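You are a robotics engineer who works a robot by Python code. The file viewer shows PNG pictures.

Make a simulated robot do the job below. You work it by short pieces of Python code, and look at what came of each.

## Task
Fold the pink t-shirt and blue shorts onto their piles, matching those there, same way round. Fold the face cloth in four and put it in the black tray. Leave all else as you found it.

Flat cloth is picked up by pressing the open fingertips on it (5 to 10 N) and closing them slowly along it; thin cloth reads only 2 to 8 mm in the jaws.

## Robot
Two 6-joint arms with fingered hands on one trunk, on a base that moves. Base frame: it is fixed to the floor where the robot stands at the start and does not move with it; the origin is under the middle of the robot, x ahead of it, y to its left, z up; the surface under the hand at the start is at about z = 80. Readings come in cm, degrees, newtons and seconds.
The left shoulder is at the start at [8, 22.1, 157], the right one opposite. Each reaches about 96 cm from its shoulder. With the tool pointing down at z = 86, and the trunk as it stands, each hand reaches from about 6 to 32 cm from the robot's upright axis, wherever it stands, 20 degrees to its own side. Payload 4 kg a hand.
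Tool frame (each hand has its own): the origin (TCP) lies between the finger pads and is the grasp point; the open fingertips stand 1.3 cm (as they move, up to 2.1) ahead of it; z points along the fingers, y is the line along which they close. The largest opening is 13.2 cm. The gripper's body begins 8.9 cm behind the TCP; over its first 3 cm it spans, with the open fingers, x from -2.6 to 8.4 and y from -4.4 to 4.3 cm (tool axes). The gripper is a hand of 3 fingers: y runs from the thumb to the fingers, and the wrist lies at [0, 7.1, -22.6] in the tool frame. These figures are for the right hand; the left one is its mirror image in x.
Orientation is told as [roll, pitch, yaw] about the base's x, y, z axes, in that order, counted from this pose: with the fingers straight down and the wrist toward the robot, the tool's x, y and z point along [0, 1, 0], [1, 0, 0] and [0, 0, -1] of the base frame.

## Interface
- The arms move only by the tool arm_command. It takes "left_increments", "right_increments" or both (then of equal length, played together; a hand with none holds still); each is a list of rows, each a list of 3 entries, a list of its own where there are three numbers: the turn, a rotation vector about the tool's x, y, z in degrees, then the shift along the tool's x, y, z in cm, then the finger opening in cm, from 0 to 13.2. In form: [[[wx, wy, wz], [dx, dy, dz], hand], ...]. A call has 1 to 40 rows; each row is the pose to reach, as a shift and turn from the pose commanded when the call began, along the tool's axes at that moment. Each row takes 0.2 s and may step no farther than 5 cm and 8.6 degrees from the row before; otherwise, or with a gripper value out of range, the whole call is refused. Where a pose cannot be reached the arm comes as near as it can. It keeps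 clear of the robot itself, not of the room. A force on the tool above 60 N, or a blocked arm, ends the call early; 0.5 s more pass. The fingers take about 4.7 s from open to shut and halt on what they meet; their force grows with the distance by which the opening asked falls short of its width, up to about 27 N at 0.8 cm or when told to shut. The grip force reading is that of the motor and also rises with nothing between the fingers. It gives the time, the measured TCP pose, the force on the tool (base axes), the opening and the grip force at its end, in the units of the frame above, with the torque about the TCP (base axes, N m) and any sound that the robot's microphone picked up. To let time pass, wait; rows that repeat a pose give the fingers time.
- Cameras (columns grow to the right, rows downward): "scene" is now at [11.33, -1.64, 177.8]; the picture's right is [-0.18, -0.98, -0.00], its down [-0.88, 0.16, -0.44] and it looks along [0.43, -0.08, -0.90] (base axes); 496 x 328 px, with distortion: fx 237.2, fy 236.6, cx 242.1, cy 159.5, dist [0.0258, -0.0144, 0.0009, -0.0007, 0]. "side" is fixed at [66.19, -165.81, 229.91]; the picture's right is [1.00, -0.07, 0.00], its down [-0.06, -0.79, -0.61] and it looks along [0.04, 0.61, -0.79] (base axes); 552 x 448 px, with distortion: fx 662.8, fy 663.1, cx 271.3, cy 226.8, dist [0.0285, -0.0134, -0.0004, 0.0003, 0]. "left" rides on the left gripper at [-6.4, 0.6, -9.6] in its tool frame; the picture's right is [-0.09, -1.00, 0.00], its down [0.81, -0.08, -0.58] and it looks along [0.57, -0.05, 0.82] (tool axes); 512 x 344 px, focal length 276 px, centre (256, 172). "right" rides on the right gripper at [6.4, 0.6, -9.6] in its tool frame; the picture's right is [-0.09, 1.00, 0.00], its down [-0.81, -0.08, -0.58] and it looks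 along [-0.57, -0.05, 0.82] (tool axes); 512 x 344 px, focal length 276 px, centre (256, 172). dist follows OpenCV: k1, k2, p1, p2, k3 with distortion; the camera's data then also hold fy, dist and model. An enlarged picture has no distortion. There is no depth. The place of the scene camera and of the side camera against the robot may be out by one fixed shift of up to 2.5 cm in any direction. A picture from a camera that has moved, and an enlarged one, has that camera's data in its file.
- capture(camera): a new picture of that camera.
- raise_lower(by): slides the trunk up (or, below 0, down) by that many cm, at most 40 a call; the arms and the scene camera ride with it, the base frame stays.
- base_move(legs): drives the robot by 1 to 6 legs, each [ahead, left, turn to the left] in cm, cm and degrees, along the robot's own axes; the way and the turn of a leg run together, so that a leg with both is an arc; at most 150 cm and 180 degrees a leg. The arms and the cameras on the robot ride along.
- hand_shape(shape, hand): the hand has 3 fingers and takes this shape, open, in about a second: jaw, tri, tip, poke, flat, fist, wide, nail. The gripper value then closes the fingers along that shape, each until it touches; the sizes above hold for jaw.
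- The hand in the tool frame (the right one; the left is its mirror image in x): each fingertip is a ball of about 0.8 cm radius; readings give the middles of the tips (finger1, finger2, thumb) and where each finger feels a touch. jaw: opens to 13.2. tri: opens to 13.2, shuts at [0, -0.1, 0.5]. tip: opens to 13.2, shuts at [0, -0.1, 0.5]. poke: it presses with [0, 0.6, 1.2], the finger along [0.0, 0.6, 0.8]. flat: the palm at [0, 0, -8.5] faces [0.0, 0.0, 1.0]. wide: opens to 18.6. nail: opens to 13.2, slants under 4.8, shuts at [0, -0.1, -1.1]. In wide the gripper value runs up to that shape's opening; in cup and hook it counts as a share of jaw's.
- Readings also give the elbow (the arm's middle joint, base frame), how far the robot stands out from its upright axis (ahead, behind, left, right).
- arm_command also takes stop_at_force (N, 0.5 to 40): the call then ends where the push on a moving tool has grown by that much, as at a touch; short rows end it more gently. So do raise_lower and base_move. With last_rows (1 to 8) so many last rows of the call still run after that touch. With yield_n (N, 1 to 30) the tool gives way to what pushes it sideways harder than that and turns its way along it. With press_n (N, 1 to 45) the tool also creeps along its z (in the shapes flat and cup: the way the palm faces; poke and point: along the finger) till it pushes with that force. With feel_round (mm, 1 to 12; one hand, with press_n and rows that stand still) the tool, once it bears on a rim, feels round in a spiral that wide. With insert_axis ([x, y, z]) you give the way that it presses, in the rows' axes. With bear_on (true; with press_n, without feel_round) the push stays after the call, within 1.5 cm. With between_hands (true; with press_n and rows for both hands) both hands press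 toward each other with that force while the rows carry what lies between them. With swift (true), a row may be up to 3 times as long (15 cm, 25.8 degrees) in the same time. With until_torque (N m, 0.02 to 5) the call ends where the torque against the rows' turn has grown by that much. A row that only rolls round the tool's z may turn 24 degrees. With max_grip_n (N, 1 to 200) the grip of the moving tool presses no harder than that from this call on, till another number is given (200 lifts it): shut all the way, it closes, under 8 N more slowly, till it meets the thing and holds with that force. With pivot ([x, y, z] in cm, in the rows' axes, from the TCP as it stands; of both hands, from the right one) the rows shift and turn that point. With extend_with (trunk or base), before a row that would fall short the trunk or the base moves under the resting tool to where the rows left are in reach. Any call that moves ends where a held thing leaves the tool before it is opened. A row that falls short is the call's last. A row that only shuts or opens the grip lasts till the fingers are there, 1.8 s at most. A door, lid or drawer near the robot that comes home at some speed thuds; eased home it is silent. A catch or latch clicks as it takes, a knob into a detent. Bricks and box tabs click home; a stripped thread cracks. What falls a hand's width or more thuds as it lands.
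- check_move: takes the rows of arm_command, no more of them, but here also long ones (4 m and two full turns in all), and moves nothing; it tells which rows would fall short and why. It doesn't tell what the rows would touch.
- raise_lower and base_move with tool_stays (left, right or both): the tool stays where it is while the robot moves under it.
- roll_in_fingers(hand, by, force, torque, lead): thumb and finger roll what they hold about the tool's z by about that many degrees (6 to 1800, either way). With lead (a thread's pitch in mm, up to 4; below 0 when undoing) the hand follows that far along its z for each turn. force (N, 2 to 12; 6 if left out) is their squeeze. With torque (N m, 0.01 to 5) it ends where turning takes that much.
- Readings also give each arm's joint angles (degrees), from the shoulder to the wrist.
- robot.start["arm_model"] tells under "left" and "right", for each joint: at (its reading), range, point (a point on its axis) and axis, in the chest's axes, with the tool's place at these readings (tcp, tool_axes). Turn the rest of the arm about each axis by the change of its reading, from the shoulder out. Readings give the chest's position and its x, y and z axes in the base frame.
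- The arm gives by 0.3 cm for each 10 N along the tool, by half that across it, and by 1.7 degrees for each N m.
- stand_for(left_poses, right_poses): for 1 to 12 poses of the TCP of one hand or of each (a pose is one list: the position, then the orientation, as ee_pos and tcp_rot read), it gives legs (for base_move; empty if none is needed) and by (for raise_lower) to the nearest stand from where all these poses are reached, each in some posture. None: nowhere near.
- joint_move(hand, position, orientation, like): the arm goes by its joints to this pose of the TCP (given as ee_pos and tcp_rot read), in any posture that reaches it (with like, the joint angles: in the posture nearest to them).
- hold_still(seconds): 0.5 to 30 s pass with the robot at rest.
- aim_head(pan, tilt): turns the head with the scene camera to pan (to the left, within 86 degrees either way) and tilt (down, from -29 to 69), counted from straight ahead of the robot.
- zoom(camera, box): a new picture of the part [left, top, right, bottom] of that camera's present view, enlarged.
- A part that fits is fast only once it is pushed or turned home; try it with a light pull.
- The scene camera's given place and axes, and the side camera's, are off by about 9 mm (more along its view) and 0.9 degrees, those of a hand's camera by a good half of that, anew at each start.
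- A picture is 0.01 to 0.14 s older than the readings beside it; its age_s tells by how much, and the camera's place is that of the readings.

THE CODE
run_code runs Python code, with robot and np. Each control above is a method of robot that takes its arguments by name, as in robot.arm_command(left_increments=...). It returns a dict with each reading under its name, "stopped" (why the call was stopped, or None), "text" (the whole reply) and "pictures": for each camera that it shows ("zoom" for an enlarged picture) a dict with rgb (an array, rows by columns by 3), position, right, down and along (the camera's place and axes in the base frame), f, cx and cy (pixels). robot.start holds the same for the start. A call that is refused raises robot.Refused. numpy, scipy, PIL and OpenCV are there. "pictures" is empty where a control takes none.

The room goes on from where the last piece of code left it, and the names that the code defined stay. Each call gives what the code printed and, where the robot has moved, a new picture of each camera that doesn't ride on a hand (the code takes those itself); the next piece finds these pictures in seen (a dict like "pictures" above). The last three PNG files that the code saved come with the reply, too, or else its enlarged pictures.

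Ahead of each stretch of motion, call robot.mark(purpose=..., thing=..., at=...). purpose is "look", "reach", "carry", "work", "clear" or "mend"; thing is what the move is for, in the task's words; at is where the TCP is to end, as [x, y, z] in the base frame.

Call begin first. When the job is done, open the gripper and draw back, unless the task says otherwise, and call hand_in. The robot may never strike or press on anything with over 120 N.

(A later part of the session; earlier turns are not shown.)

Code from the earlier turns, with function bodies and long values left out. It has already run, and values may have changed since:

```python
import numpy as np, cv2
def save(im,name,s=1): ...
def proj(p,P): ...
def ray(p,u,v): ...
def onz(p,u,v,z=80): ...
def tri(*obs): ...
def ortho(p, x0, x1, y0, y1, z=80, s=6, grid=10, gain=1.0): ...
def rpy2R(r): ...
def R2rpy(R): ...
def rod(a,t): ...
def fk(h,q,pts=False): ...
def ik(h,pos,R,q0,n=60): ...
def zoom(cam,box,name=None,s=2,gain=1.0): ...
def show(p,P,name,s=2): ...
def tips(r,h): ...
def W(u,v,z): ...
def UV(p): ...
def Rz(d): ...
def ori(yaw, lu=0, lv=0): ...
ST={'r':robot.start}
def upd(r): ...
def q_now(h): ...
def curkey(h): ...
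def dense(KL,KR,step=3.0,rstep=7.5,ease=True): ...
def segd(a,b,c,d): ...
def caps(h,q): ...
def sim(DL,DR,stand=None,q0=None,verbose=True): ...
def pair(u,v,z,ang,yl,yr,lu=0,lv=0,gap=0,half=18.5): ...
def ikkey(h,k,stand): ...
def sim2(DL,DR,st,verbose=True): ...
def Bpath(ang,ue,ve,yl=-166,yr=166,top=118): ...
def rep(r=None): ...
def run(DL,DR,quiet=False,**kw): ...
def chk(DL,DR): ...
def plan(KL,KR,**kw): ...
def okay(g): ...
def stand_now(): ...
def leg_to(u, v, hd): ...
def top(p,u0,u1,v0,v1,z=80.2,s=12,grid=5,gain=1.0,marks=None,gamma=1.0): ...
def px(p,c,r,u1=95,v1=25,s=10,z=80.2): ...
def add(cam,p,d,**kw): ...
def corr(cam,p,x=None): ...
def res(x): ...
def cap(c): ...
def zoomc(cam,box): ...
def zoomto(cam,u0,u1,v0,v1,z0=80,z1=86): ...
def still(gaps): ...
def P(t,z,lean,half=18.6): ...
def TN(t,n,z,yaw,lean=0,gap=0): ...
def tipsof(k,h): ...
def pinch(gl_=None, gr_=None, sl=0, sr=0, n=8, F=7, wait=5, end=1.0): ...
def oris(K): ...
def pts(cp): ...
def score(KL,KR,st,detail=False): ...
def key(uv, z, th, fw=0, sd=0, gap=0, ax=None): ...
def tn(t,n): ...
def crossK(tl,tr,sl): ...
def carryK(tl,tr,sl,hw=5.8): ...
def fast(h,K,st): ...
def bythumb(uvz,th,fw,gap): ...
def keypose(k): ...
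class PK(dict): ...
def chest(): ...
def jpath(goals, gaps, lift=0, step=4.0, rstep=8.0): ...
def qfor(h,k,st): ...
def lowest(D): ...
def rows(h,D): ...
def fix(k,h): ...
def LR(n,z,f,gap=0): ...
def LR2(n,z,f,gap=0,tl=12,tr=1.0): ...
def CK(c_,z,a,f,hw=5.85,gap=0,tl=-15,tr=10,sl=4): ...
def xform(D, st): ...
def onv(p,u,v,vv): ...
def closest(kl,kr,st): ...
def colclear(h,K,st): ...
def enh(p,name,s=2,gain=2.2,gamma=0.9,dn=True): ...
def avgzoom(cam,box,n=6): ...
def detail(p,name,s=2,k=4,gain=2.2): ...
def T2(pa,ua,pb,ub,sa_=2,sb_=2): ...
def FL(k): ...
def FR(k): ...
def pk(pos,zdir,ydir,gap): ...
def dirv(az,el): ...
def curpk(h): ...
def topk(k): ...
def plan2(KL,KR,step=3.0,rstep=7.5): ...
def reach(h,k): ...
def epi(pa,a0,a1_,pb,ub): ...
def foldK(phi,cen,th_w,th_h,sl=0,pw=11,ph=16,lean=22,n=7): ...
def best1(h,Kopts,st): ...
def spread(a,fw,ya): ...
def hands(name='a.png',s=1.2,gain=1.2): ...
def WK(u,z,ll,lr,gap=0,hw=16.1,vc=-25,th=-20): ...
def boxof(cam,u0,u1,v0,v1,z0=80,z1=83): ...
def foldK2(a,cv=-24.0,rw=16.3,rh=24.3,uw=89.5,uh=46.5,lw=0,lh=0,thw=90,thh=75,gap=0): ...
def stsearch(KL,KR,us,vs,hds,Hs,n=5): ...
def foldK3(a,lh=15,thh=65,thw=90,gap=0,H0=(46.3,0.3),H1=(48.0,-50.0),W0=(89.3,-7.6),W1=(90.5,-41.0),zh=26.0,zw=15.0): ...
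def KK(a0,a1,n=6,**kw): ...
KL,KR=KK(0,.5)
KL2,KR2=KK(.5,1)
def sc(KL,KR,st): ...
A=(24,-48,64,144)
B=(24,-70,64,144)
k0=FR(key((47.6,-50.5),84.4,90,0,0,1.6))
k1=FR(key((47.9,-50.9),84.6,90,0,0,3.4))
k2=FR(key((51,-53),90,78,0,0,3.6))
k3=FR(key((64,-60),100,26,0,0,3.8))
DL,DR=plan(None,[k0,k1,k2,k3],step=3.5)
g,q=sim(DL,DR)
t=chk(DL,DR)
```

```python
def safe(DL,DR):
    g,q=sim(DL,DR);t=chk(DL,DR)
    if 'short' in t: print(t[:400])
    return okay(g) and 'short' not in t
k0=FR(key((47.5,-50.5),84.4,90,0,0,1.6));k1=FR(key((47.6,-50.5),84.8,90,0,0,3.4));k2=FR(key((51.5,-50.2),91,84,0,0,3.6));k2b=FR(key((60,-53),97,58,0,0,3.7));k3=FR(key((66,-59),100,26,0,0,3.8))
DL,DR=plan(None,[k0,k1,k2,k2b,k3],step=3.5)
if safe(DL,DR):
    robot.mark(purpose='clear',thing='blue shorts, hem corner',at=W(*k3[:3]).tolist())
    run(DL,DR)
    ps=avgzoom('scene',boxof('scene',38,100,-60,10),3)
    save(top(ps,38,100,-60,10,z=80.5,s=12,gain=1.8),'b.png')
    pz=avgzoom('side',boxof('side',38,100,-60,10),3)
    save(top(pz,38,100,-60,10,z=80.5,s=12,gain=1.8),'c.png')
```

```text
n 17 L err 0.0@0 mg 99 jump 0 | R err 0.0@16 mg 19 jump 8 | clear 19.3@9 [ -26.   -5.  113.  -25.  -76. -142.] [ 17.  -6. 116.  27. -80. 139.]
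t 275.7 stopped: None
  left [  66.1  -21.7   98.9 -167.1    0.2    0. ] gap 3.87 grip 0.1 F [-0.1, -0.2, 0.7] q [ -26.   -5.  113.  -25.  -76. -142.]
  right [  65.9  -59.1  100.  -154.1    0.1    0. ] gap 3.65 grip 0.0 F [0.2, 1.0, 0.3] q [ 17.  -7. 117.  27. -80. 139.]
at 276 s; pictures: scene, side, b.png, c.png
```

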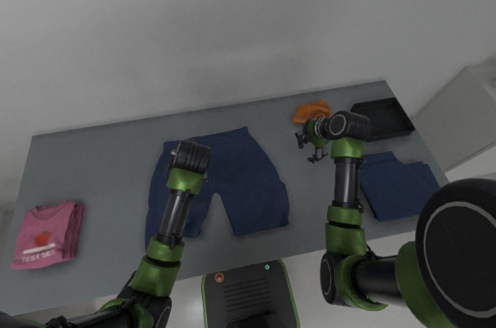

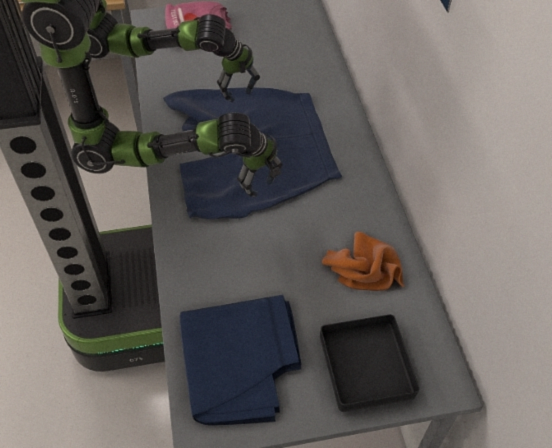

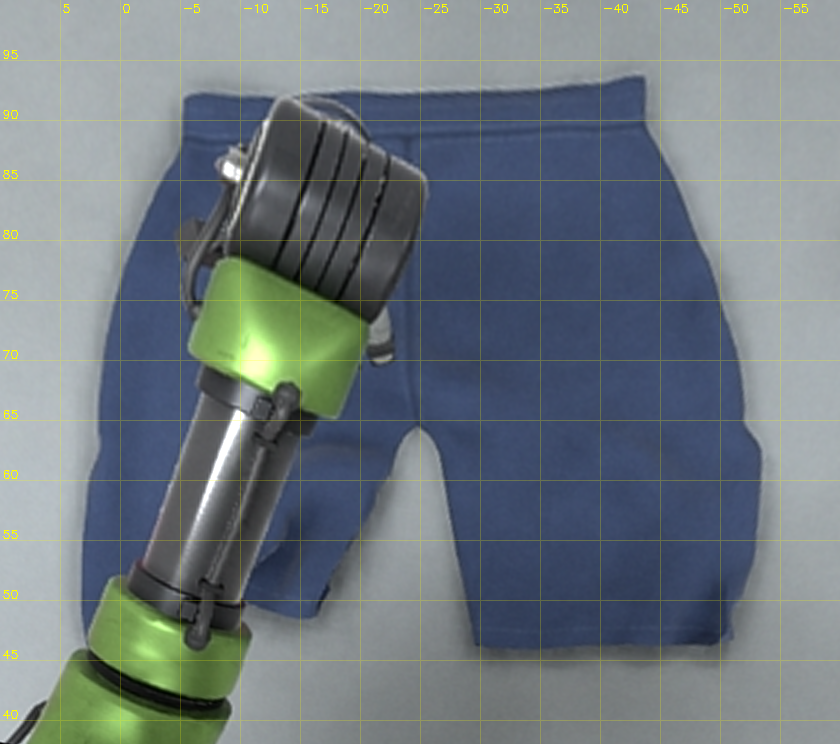

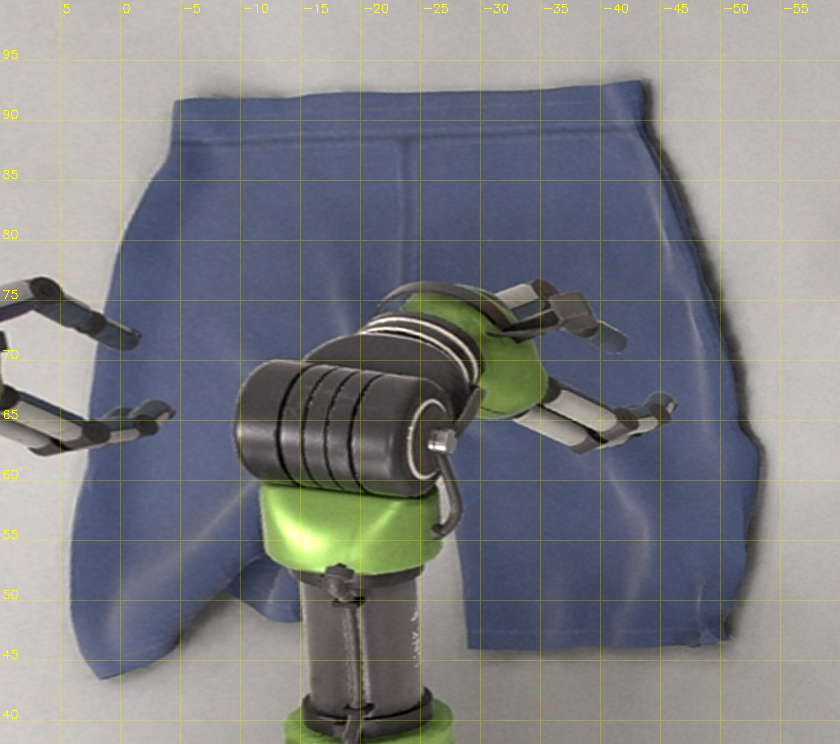

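```python
leg=leg_to(*A[:3]);print(leg)
robot.mark(purpose='reach',thing='blue shorts, left waist and hem corners',at=W(46.3,0.3,82.3).tolist())
r=upd(robot.base_move(legs=[leg]));print(r['stopped'],stand_now().round(1))
if not r['stopped']:
    r=upd(robot.raise_lower(by=A[3]-stand_now()[3]));print(r['stopped'],stand_now().round(1))
rep()
hands('a.png',1.3,1.6)
pz=avgzoom('side',boxof('side',38,100,-60,10),3)
save(top(pz,38,100,-60,10,z=80.5,s=12,gain=1.8),'c.png')
```

```text
[-6.751270156372037, -17.81577769328007, 64.1]
None [ 23.4 -47.9  63.9 152. ]
None [ 23.4 -47.9  63.9 144. ]
t 280.5 stopped: None
  left [  36.    -2.6   90.9 -102.9    0.     0.2] gap 3.87 grip 0.0 F [-0.7, 0.4, 1.0] q [ -26.   -5.  114.  -25.  -76. -142.]
  right [ 69.6 -19.1  92.1 -89.9  -0.    0.1] gap 3.65 grip 0.0 F [-0.4, 1.0, 1.3] q [ 17.  -7. 117.  27. -80. 139.]
at 280 s; pictures: scene, side, a.png, c.png
```

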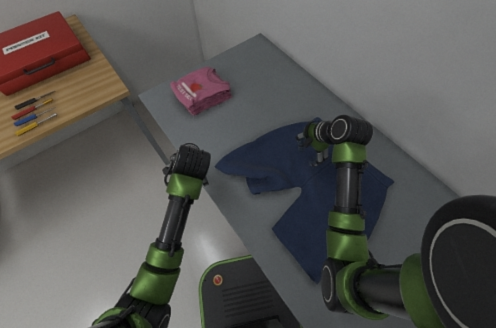

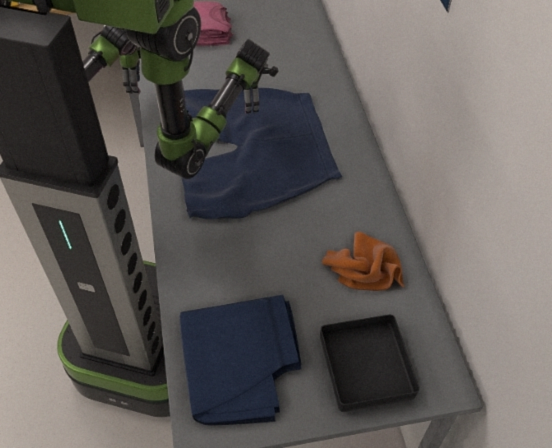

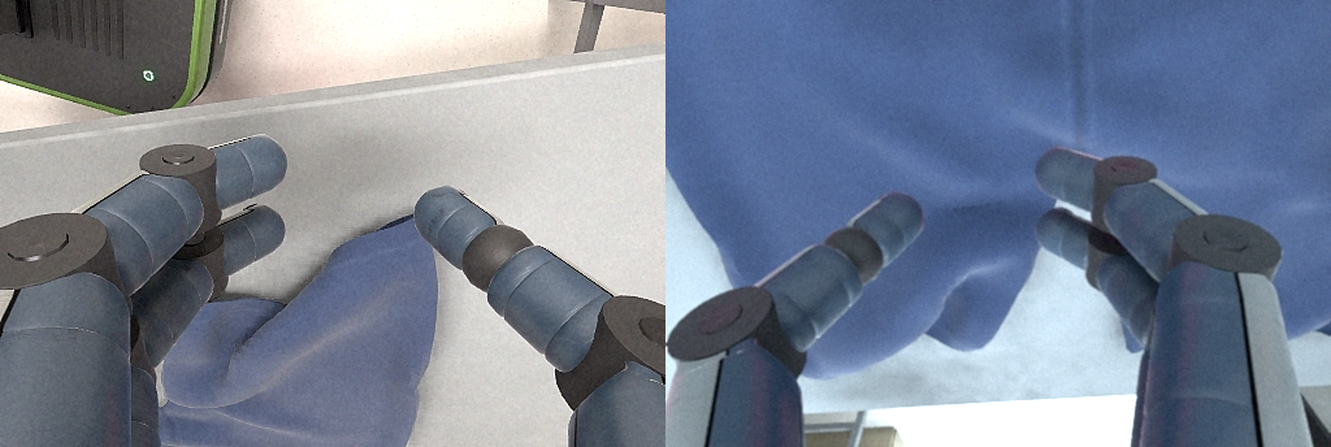

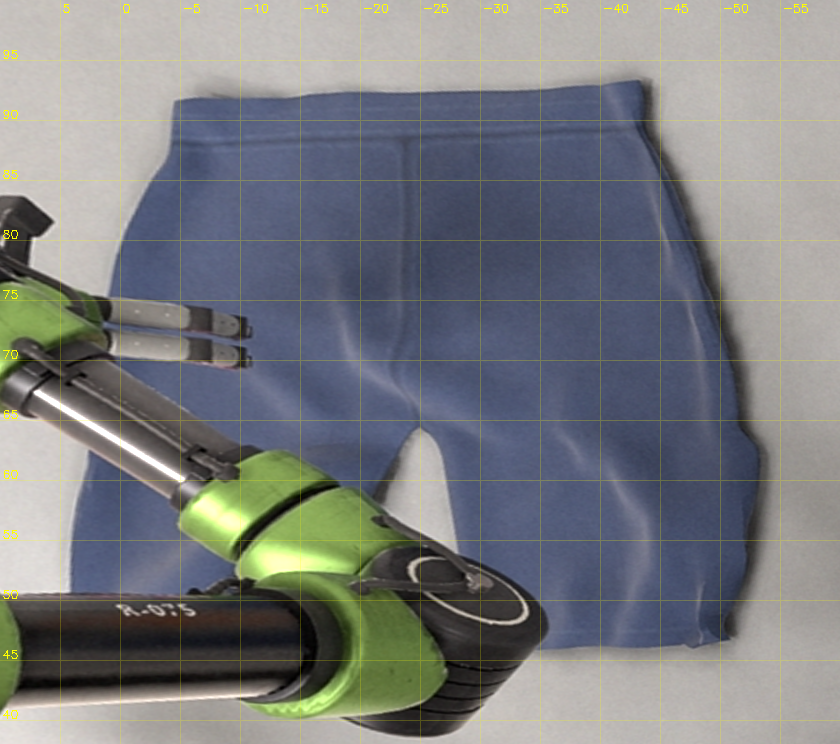

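```python
p=avgzoom('left',[110,120,380,320],4)
save(np.clip(p['rgb']*1.8,0,255),'a.png',1.8)
pl=cap('left')
save(top(pl,40,66,-22,8,z=80.8,s=28,gain=1.8,grid=2),'b.png')
ps=avgzoom('scene',boxof('scene',40,66,-24,8),5)
save(top(ps,40,66,-22,8,z=80.8,s=28,gain=2.4,grid=2),'c.png')
```

```text
at 280 s; pictures: a.png, b.png, c.png
```

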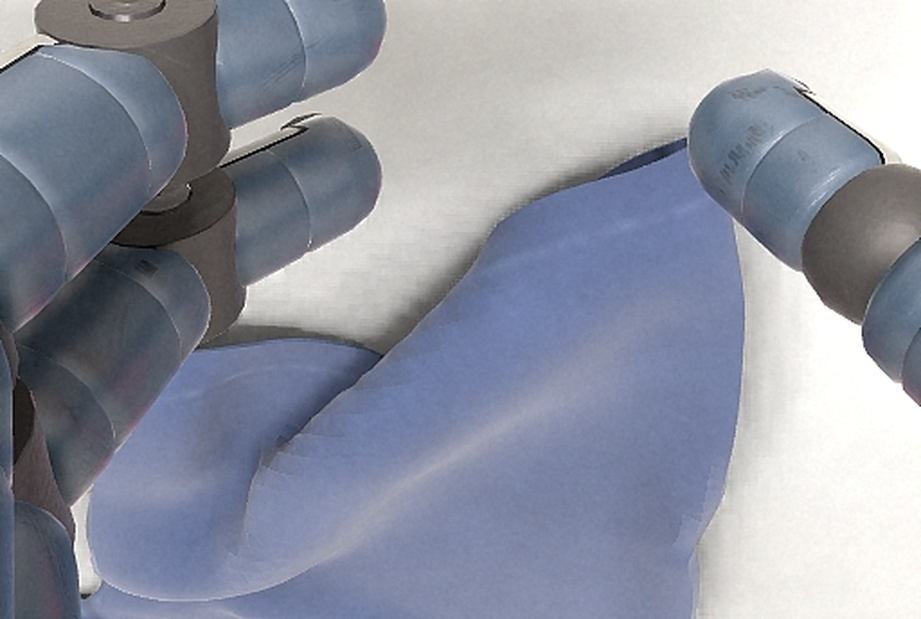

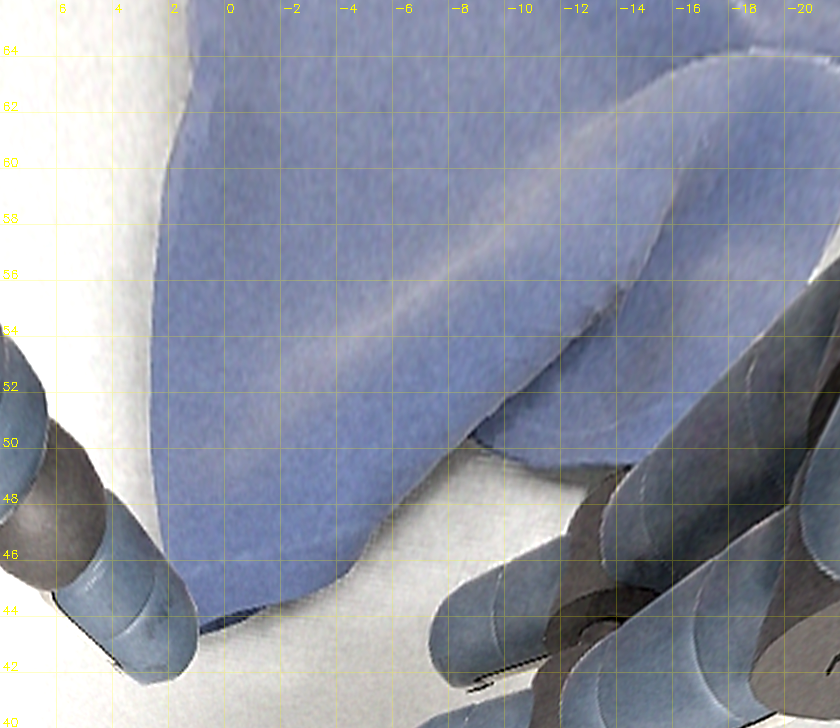

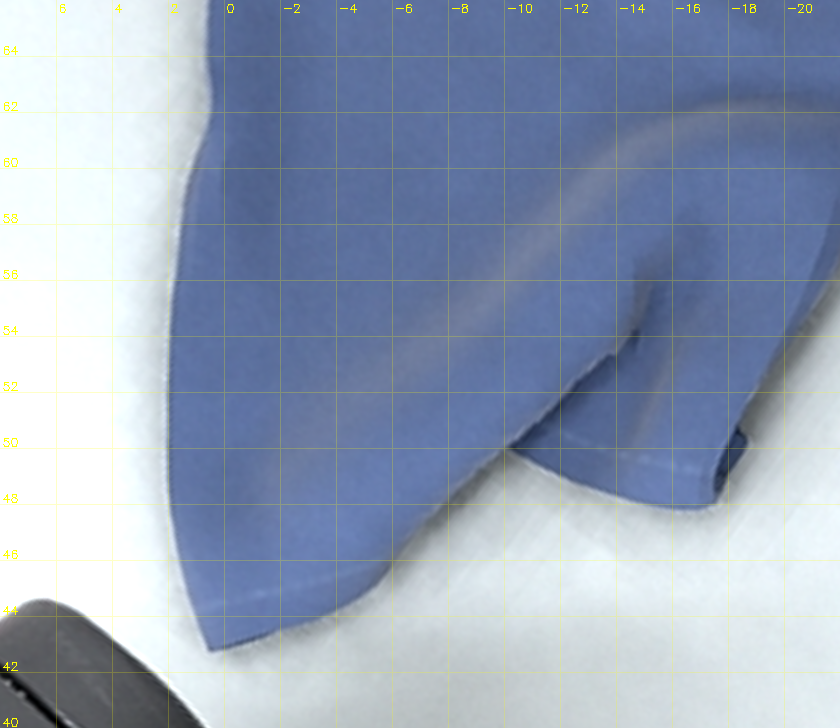

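```python
A=tuple(stand_now())
for thh in (65,70,75,80):
    print(thh,sc(*KK(0,.5,thh=thh),A),sc(*KK(.5,1,thh=thh),(23.5,-70,64,144)),sc(*KK(.5,1,thh=thh),(23.5,-73,64,144)))
kl1=FL(key((44,-0.6),87.5,73,0,0,3.5));kl2=FL(key((46.7,-0.2),83.3,72,0,0,3.3))
kr1=FR(key((85,-9.8),88,90,0,0,3.5));kr2=FR(key((89.2,-7.8),83.3,90,0,0,3.3))
DL,DR=plan([kl1,kl2],[kr1,kr2],step=3.2)
if safe(DL,DR):
    robot.mark(purpose='reach',thing='blue shorts, left waist and hem corners',at=W(46.7,-0.2,82.3).tolist())
    run(DL,DR)
    pl,pr=hands('a.png',1.5,1.6)
    save(top(pl,38,52,-8,8,z=80.7,s=40,gain=1.8,grid=2,marks=tipsof(kl2,'left')),'b.png')
    save(top(pr,82,96,-16,0,z=80.7,s=40,gain=1.8,grid=2,marks=tipsof(kr2,'right')),'c.png')
```

```text
65 9.8 9.6 14.4
70 9.8 7.9 12.7
75 8.0 6.1 10.9
80 6.3 4.3 9.2
n 10 L err 0.0@1 mg 30 jump 5 | R err 0.0@8 mg 33 jump 9 | clear 21.8@8 [ -31.   10.   84.  -27.  -63. -135.] [ 24.  29.  55.  34. -61. 119.]
t 284.0 stopped: None
  left [  46.7   -0.3   83.2 -108.2   -0.1   -0.1] gap 3.46 grip 0.1 F [-1.4, 0.1, 0.8] q [ -31.    9.   85.  -27.  -63. -135.]
  right [ 89.1  -7.8  83.3 -89.9  -0.    0.1] gap 3.3 grip 0.1 F [-0.9, 0.0, 0.8] q [ 24.  28.  58.  34. -62. 120.]
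at 284 s; pictures: scene, side, a.png, b.png, c.png
```

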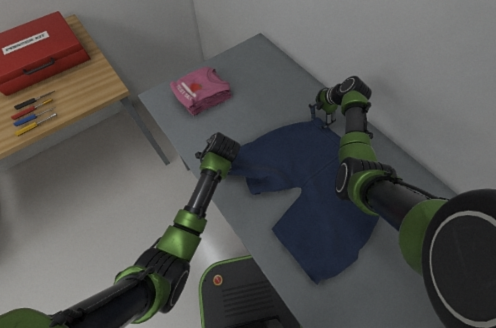

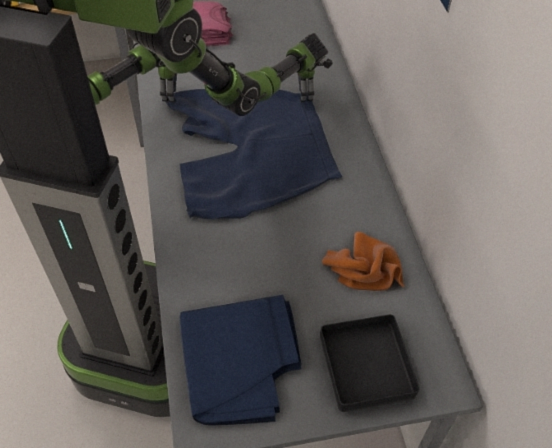

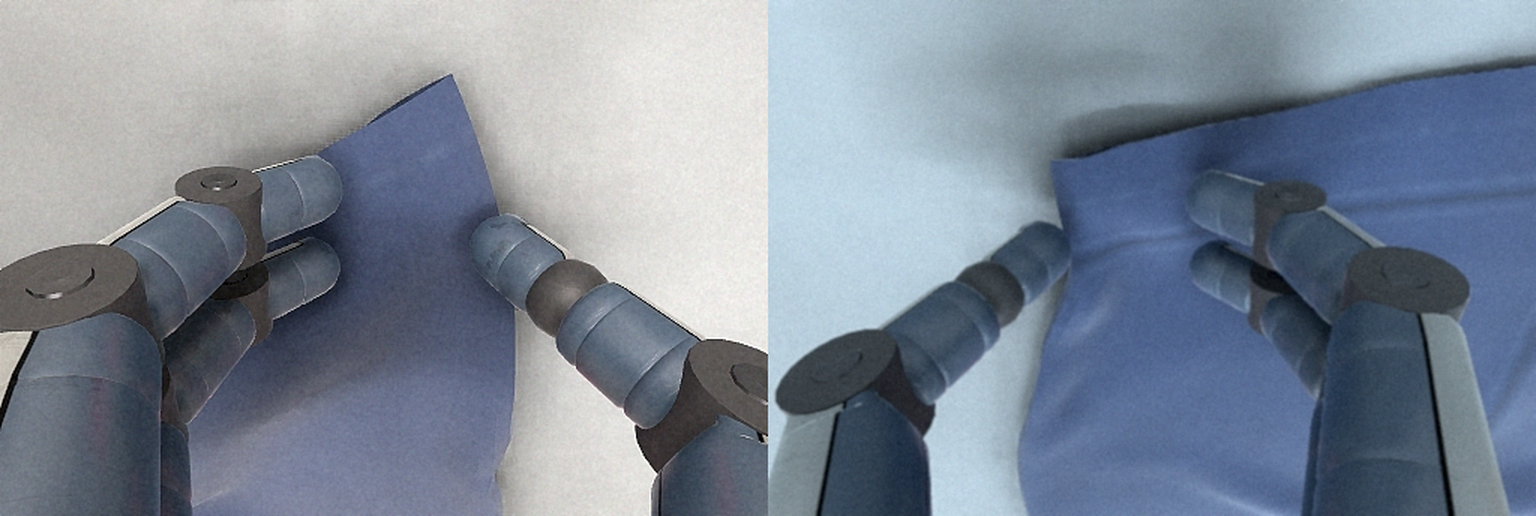

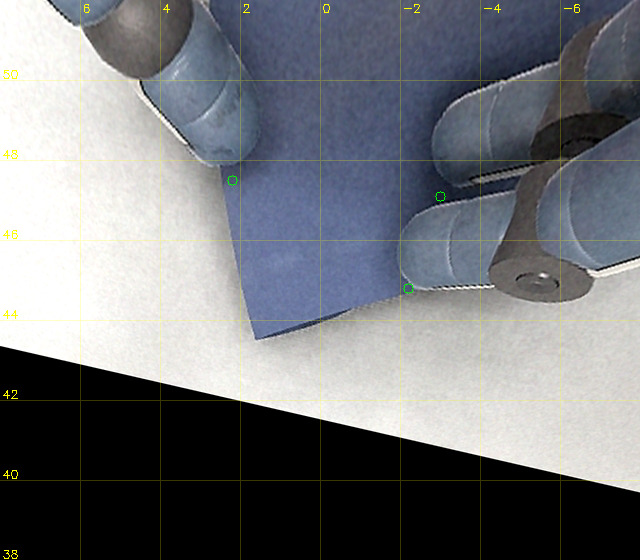

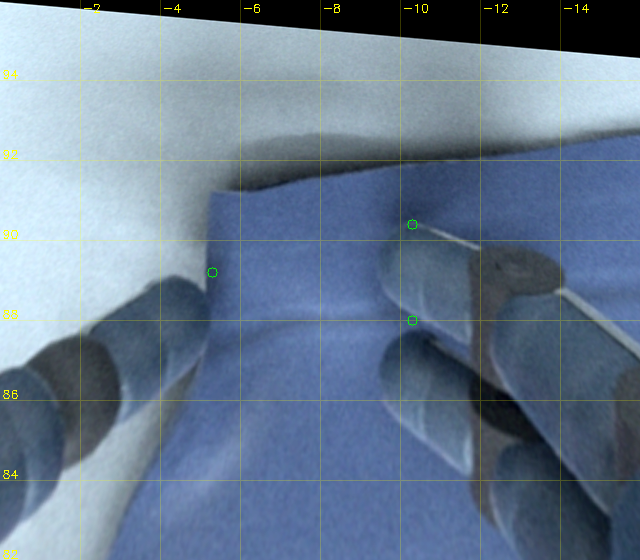

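```python
kl=FL(key((47.0,0.6),82.1,72,0,0,3.3));kr=FR(key((89.1,-7.0),82.1,90,0,0,3.3))
DL,DR=plan([kl],[kr],step=1.5)
if safe(DL,DR):
    run(DL,DR,quiet=True)
    robot.mark(purpose='work',thing='blue shorts, pinch left waist and hem corners',at=W(46.6,-0.6,81.4).tolist())
    r=pinch(3.3,3.3,1,1,n=7,F=7,wait=5,end=0.6)
    pl,pr=hands('a.png',1.5,1.6)
```

```text
n 3 L err 0.0@0 mg 37 jump 1 | R err 0.0@2 mg 49 jump 2 | clear 22.1@0 [ -30.   11.   80.  -27.  -61. -135.] [ 23.  30.  51.  35. -58. 118.]
t 288.6 stopped: None
  left [  46.6   -0.6   81.4 -107.7    0.3    0.4] gap 0.67 grip 26.8 F [-0.7, 1.2, 7.2] q [ -32.    8.   82.  -29.  -60. -132.]
  right [ 89.1  -8.2  81.3 -89.9   0.1   0.2] gap 1.09 grip 26.7 F [-2.1, 2.0, 8.4] q [ 24.  28.  53.  36. -58. 117.]
at 289 s; pictures: scene, side, a.png
```

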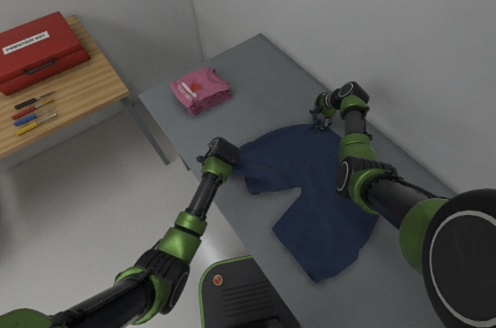

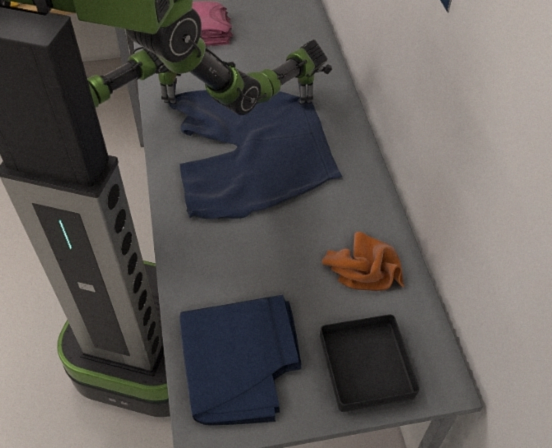

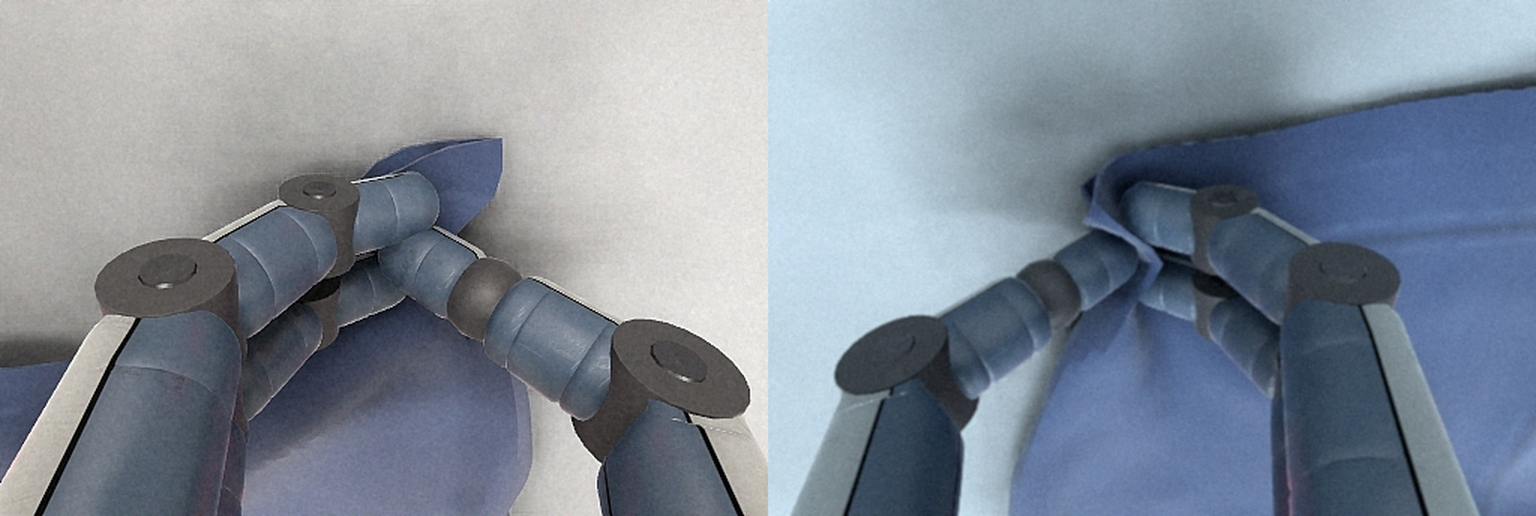

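```python
p=avgzoom('left',[190,70,390,260],4)
save(np.clip(p['rgb']*1.9,0,255),'a.png',1.8)
pz=avgzoom('side',boxof('side',38,58,-12,8,80,86),4)
save(np.clip(pz['rgb']*2.2,0,255),'b.png',1.6)
print([l for l in ST['r']['text'].split('\n') if 'touch' in l or 'fingertips' in l])
```

```text
['left_fingertips: [[-1.23, 0.05, 0.11], [1.2, 0.55, 0.28], [0.01, -0.23, -0.18]]', 'right_fingertips: [[1.16, 0.69, 0.21], [-1.18, 0.62, 0.17], [0.01, -0.56, -0.01]]']
at 289 s; pictures: a.png, b.png
```

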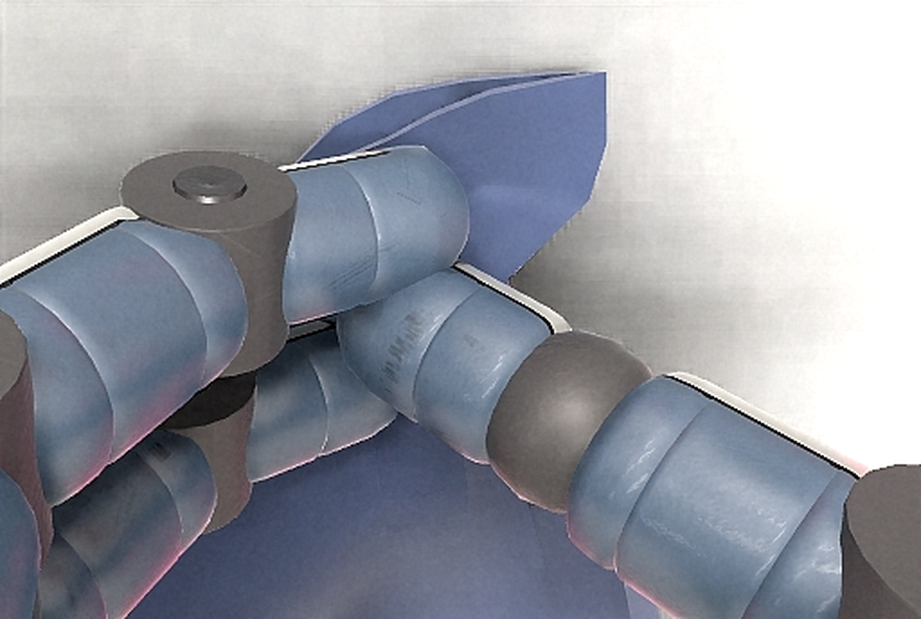

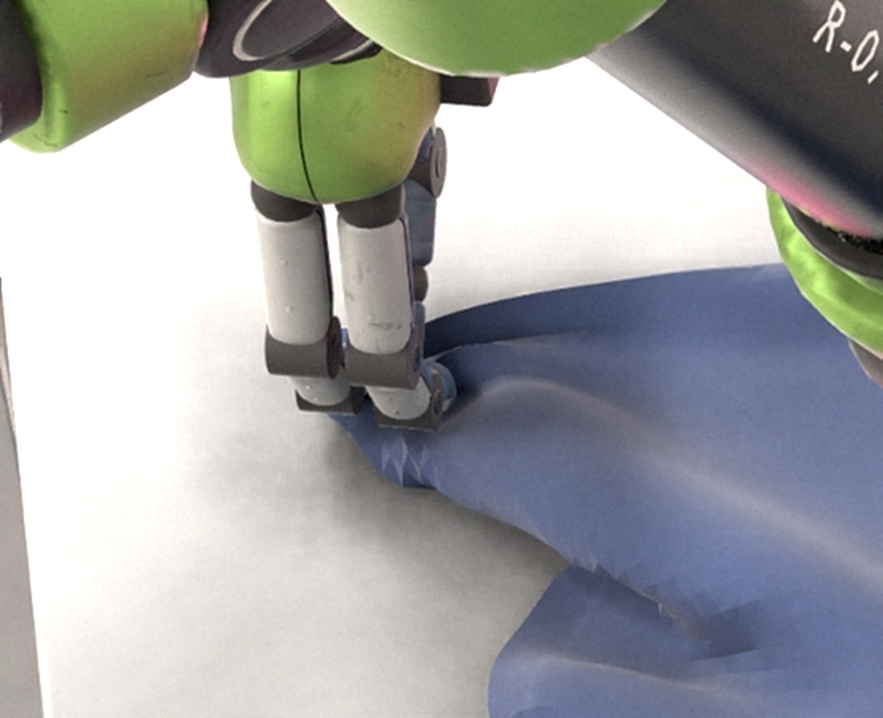

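```python
kl=FL(key((46.6,-0.8),84.6,72,0,0,0))
DL,DR=plan([kl],None,step=1.5)
if safe(DL,DR):
    robot.mark(purpose='work',thing='blue shorts, lift the left hem corner',at=W(*kl[:3]).tolist())
    run(DL,DR)
    pl=cap('left');save(np.clip(pl['rgb']*1.7,0,255),'a.png',2)
    pz=avgzoom('side',boxof('side',38,58,-12,8,80,86),3)
    save(np.clip(pz['rgb']*2.2,0,255),'b.png',1.6)
    print([l for l in ST['r']['text'].split('\n') if 'touch' in l or 'fingertips' in l])
```

```text
n 5 L err 0.0@2 mg 36 jump 2 | R err 0.0@0 mg 99 jump 0 | clear 21.3@4 [ -32.    9.   87.  -27.  -65. -136.] [ 24.  28.  53.  36. -58. 117.]
t 290.2 stopped: None
  left [  46.6   -0.8   84.3 -108.1   -0.3   -0.4] gap 0.16 grip 26.8 F [-0.6, 0.4, -0.4] q [ -32.    8.   87.  -27.  -66. -136.]
  right [ 89.1  -8.2  81.4 -89.9   0.1   0.2] gap 1.02 grip 26.5 F [-2.2, 1.5, 8.6] q [ 24.  28.  54.  36. -59. 117.]
['left_fingertips: [[-1.23, 0.16, 0.16], [1.19, 0.27, 0.41], [-0.02, -0.05, -0.08]]', 'right_fingertips: [[1.16, 0.69, 0.21], [-1.18, 0.62, 0.17], [0.01, -0.56, -0.01]]']
at 290 s; pictures: scene, side, a.png, b.png
```

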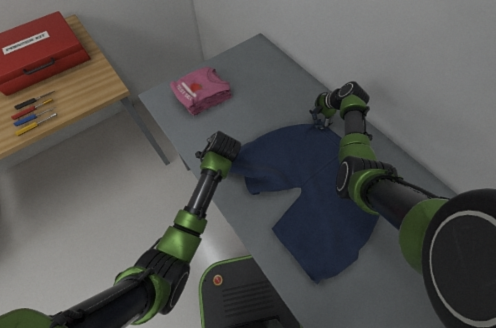

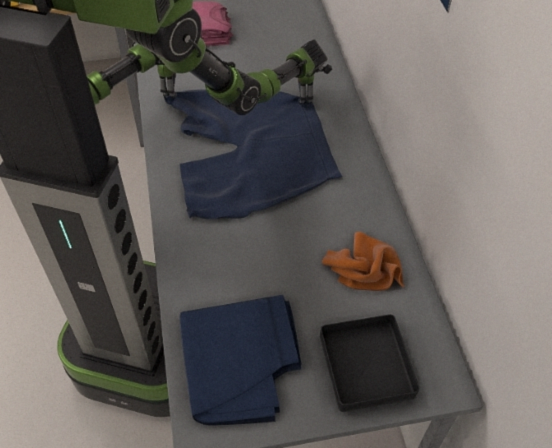

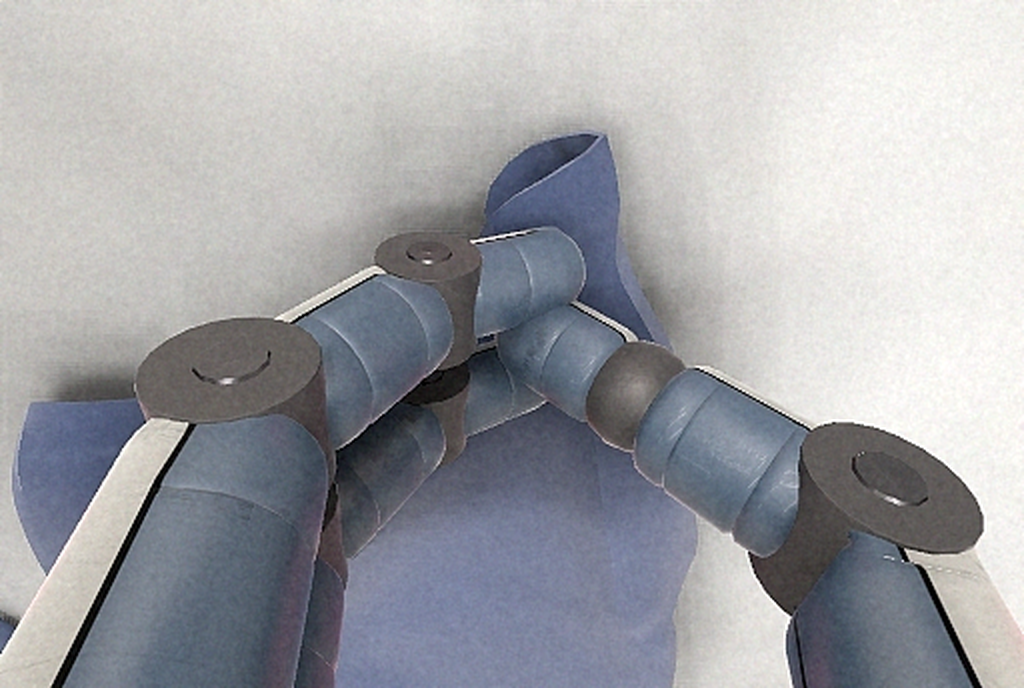

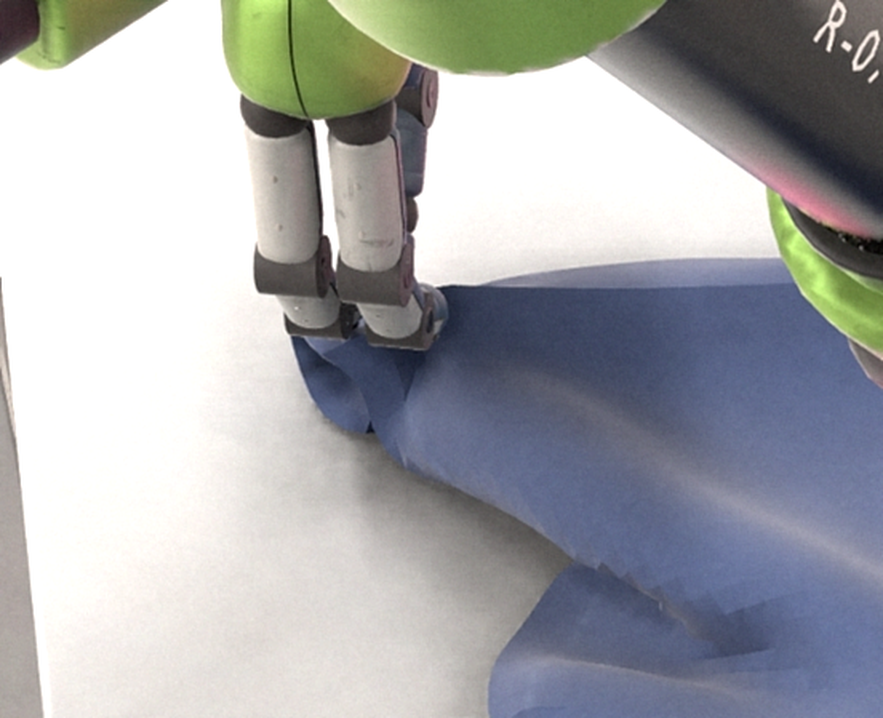

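```python
pz=avgzoom('side',boxof('side',41,53,-6,4,80,86),5)
save(np.clip(pz['rgb']*2.4,0,255),'a.png',1.6)
ps=avgzoom('scene',boxof('scene',40,58,-12,6,80,86),5)
save(np.clip(ps['rgb']*2.4,0,255),'b.png',1.6)
p=avgzoom('left',[200,40,400,260],4)
save(np.clip(p['rgb']*1.9,0,255),'c.png',1.8)
print(ST['r']['text'][:900])
```

```text
time_s: 290.2
left_ee_pos: [46.4, 4.2, 84.32]
left_tcp_rot: [-0.2, -0.5, -101.9]
left_contact_force: [-0.6, 0.4, -0.4]
left_moment: [-0.05, -0.17, -0.02]
left_finger_gap: 0.16
left_gripper_force: 26.8
left_shape: jaw
left_fingertips: [[-1.23, 0.16, 0.16], [1.19, 0.27, 0.41], [-0.02, -0.05, -0.08]]
left_joint angles: [-31.7, 8.4, 0.0, 87.1, -26.6, -65.6, -135.8]
left_elbow: [18.0, -24.1, 107.5]
right_ee_pos: [89.47, 1.48, 81.37]
right_tcp_rot: [0.1, 0.2, -83.7]
right_contact_force: [-2.2, 1.5, 8.6]
right_moment: [-0.18, -0.09, 0.0]
right_finger_gap: 1.02
right_gripper_force: 26.5
right_shape: jaw
right_fingertips: [[1.16, 0.69, 0.21], [-1.18, 0.62, 0.17], [0.01, -0.56, -0.01]]
right_joint angles: [24.3, 28.1, 0.0, 53.6, 35.6, -58.6, 116.9]
right_elbow: [67.0, -29.7, 112.7]
left joints allow a turn about the tool's z of: [20.0, -90.0]
trunk travel left (down, up): [-69.3, 14.7]
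robot x, y,
at 290 s; pictures: a.png, b.png, c.png
```

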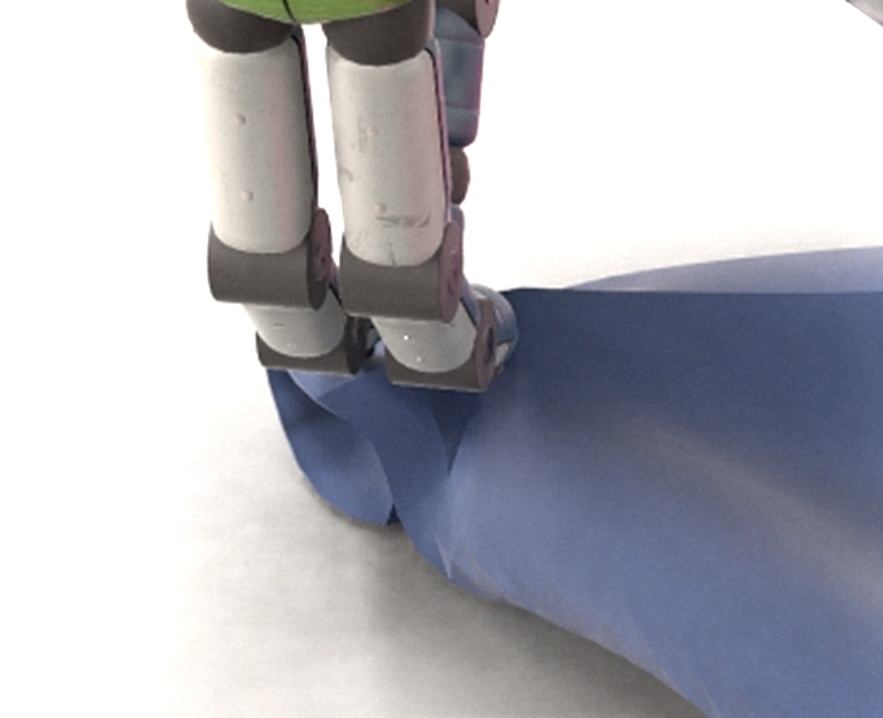

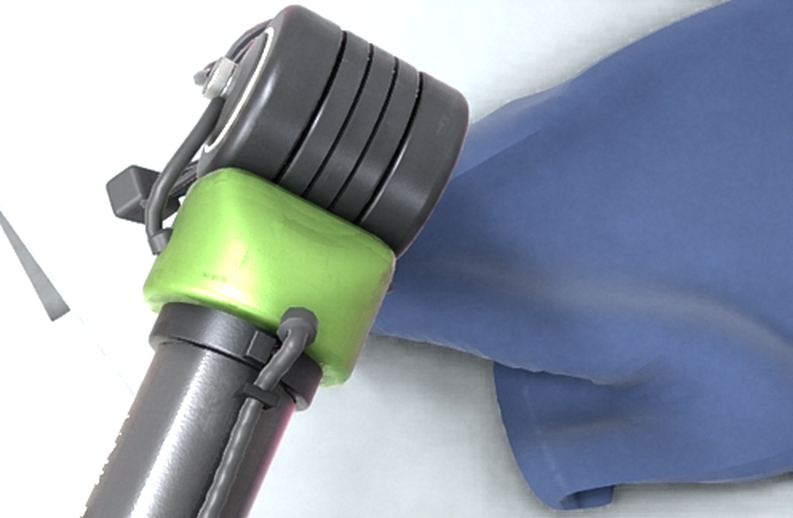

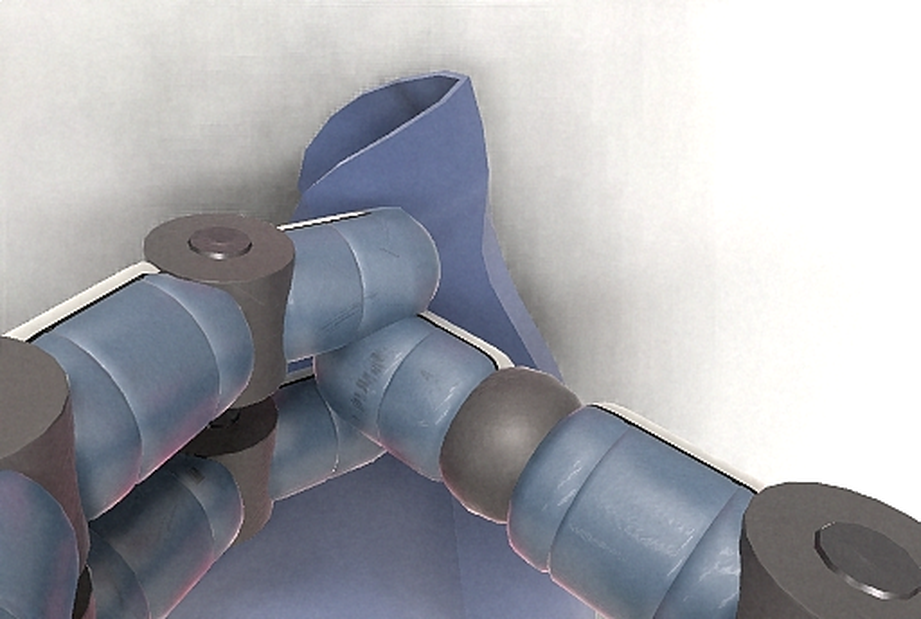

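```python
FP=dict(H0=(46.6,-0.7),H1=(49.0,-49.4),W0=(89.1,-8.2),W1=(91.0,-40.6),zh=25.0,zw=14.3)
K=[foldK3(a,thh=72-7*min(1,2*a),**FP) for a in np.linspace(0.08,.5,6)]
KL=[FL(k[0]) for k in K];KR=[FR(k[1]) for k in K]
print(np.round(KL,1),np.round(KR,1),[round(np.linalg.norm(np.array(a[:3])-b[:3]),1) for a,b in zip(KL,KR)])
DL,DR=plan(KL,KR,step=2.4)
if safe(DL,DR):
    robot.mark(purpose='work',thing='blue shorts, fold left half over to the right',at=W(*KL[-1][:3]).tolist())
    run(DL,DR)
    hands('a.png',1.3,1.6)
    pz=zoomto('side',38,100,-58,5,80,110);save(np.clip(pz['rgb']*1.9,0,255),'b.png',1.7)
    ps=zoomto('scene',38,100,-58,0,80,100);save(np.clip(ps['rgb']*2.0,0,255),'c.png',1.7)
```

```text
[[  46.8   -1.5   87.9 -109.1    0.9    5.4    0. ]
 [  47.1   -3.9   94.1 -110.3    3.7   10.4    0. ]
 [  47.4   -7.7   99.6 -111.5    7.5   14.1    0. ]
 [  47.7  -12.8  103.8 -112.6   11.5   16.7    0. ]
 [  48.1  -18.7  106.5 -113.8   14.7   18.5    0. ]
 [  48.4  -25.   107.5 -115.    16.7   19.9    0. ]] [[ 89.1  -8.7  85.2 -90.    0.    1.8   0. ]
 [ 89.2 -10.3  88.9 -90.    0.    3.6   0. ]
 [ 89.4 -12.9  92.  -90.    0.    5.5   0. ]
 [ 89.6 -16.2  94.5 -90.    0.    7.3   0. ]
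 [ 89.8 -20.2  96.1 -90.    0.    9.2   0. ]
 [ 90.  -24.4  96.8 -90.    0.   11.    0. ]] [np.float64(43.0), np.float64(43.0), np.float64(43.0), np.float64(43.0), np.float64(43.0), np.float64(43.0)]
n 18 L err 0.0@17 mg 18 jump 4 | R err 0.0@0 mg 25 jump 5 | clear 3.2@17 [ -77.    0.  128.  -61.  -93. -124.] [ 45.  13.  98.  47. -90. 118.]
t 291.8 stopped: stopped in row 6 (left hand): the held thing left the tool; the commanded pose is now the measured one
  left [  47.    -4.    94.2 -110.1    3.8   10.5] gap 0.13 grip 21.9 F [0.0, -0.5, 0.3] q [ -40.    3.  108.  -36.  -73. -136.]
  right [ 89.2 -10.5  88.5 -90.3  -0.1   3.2] gap 0.96 grip 27.2 F [-1.0, 0.5, -0.2] q [ 27.  22.  74.  36. -71. 123.]
at 292 s; pictures: scene, side, a.png, b.png, c.png
```

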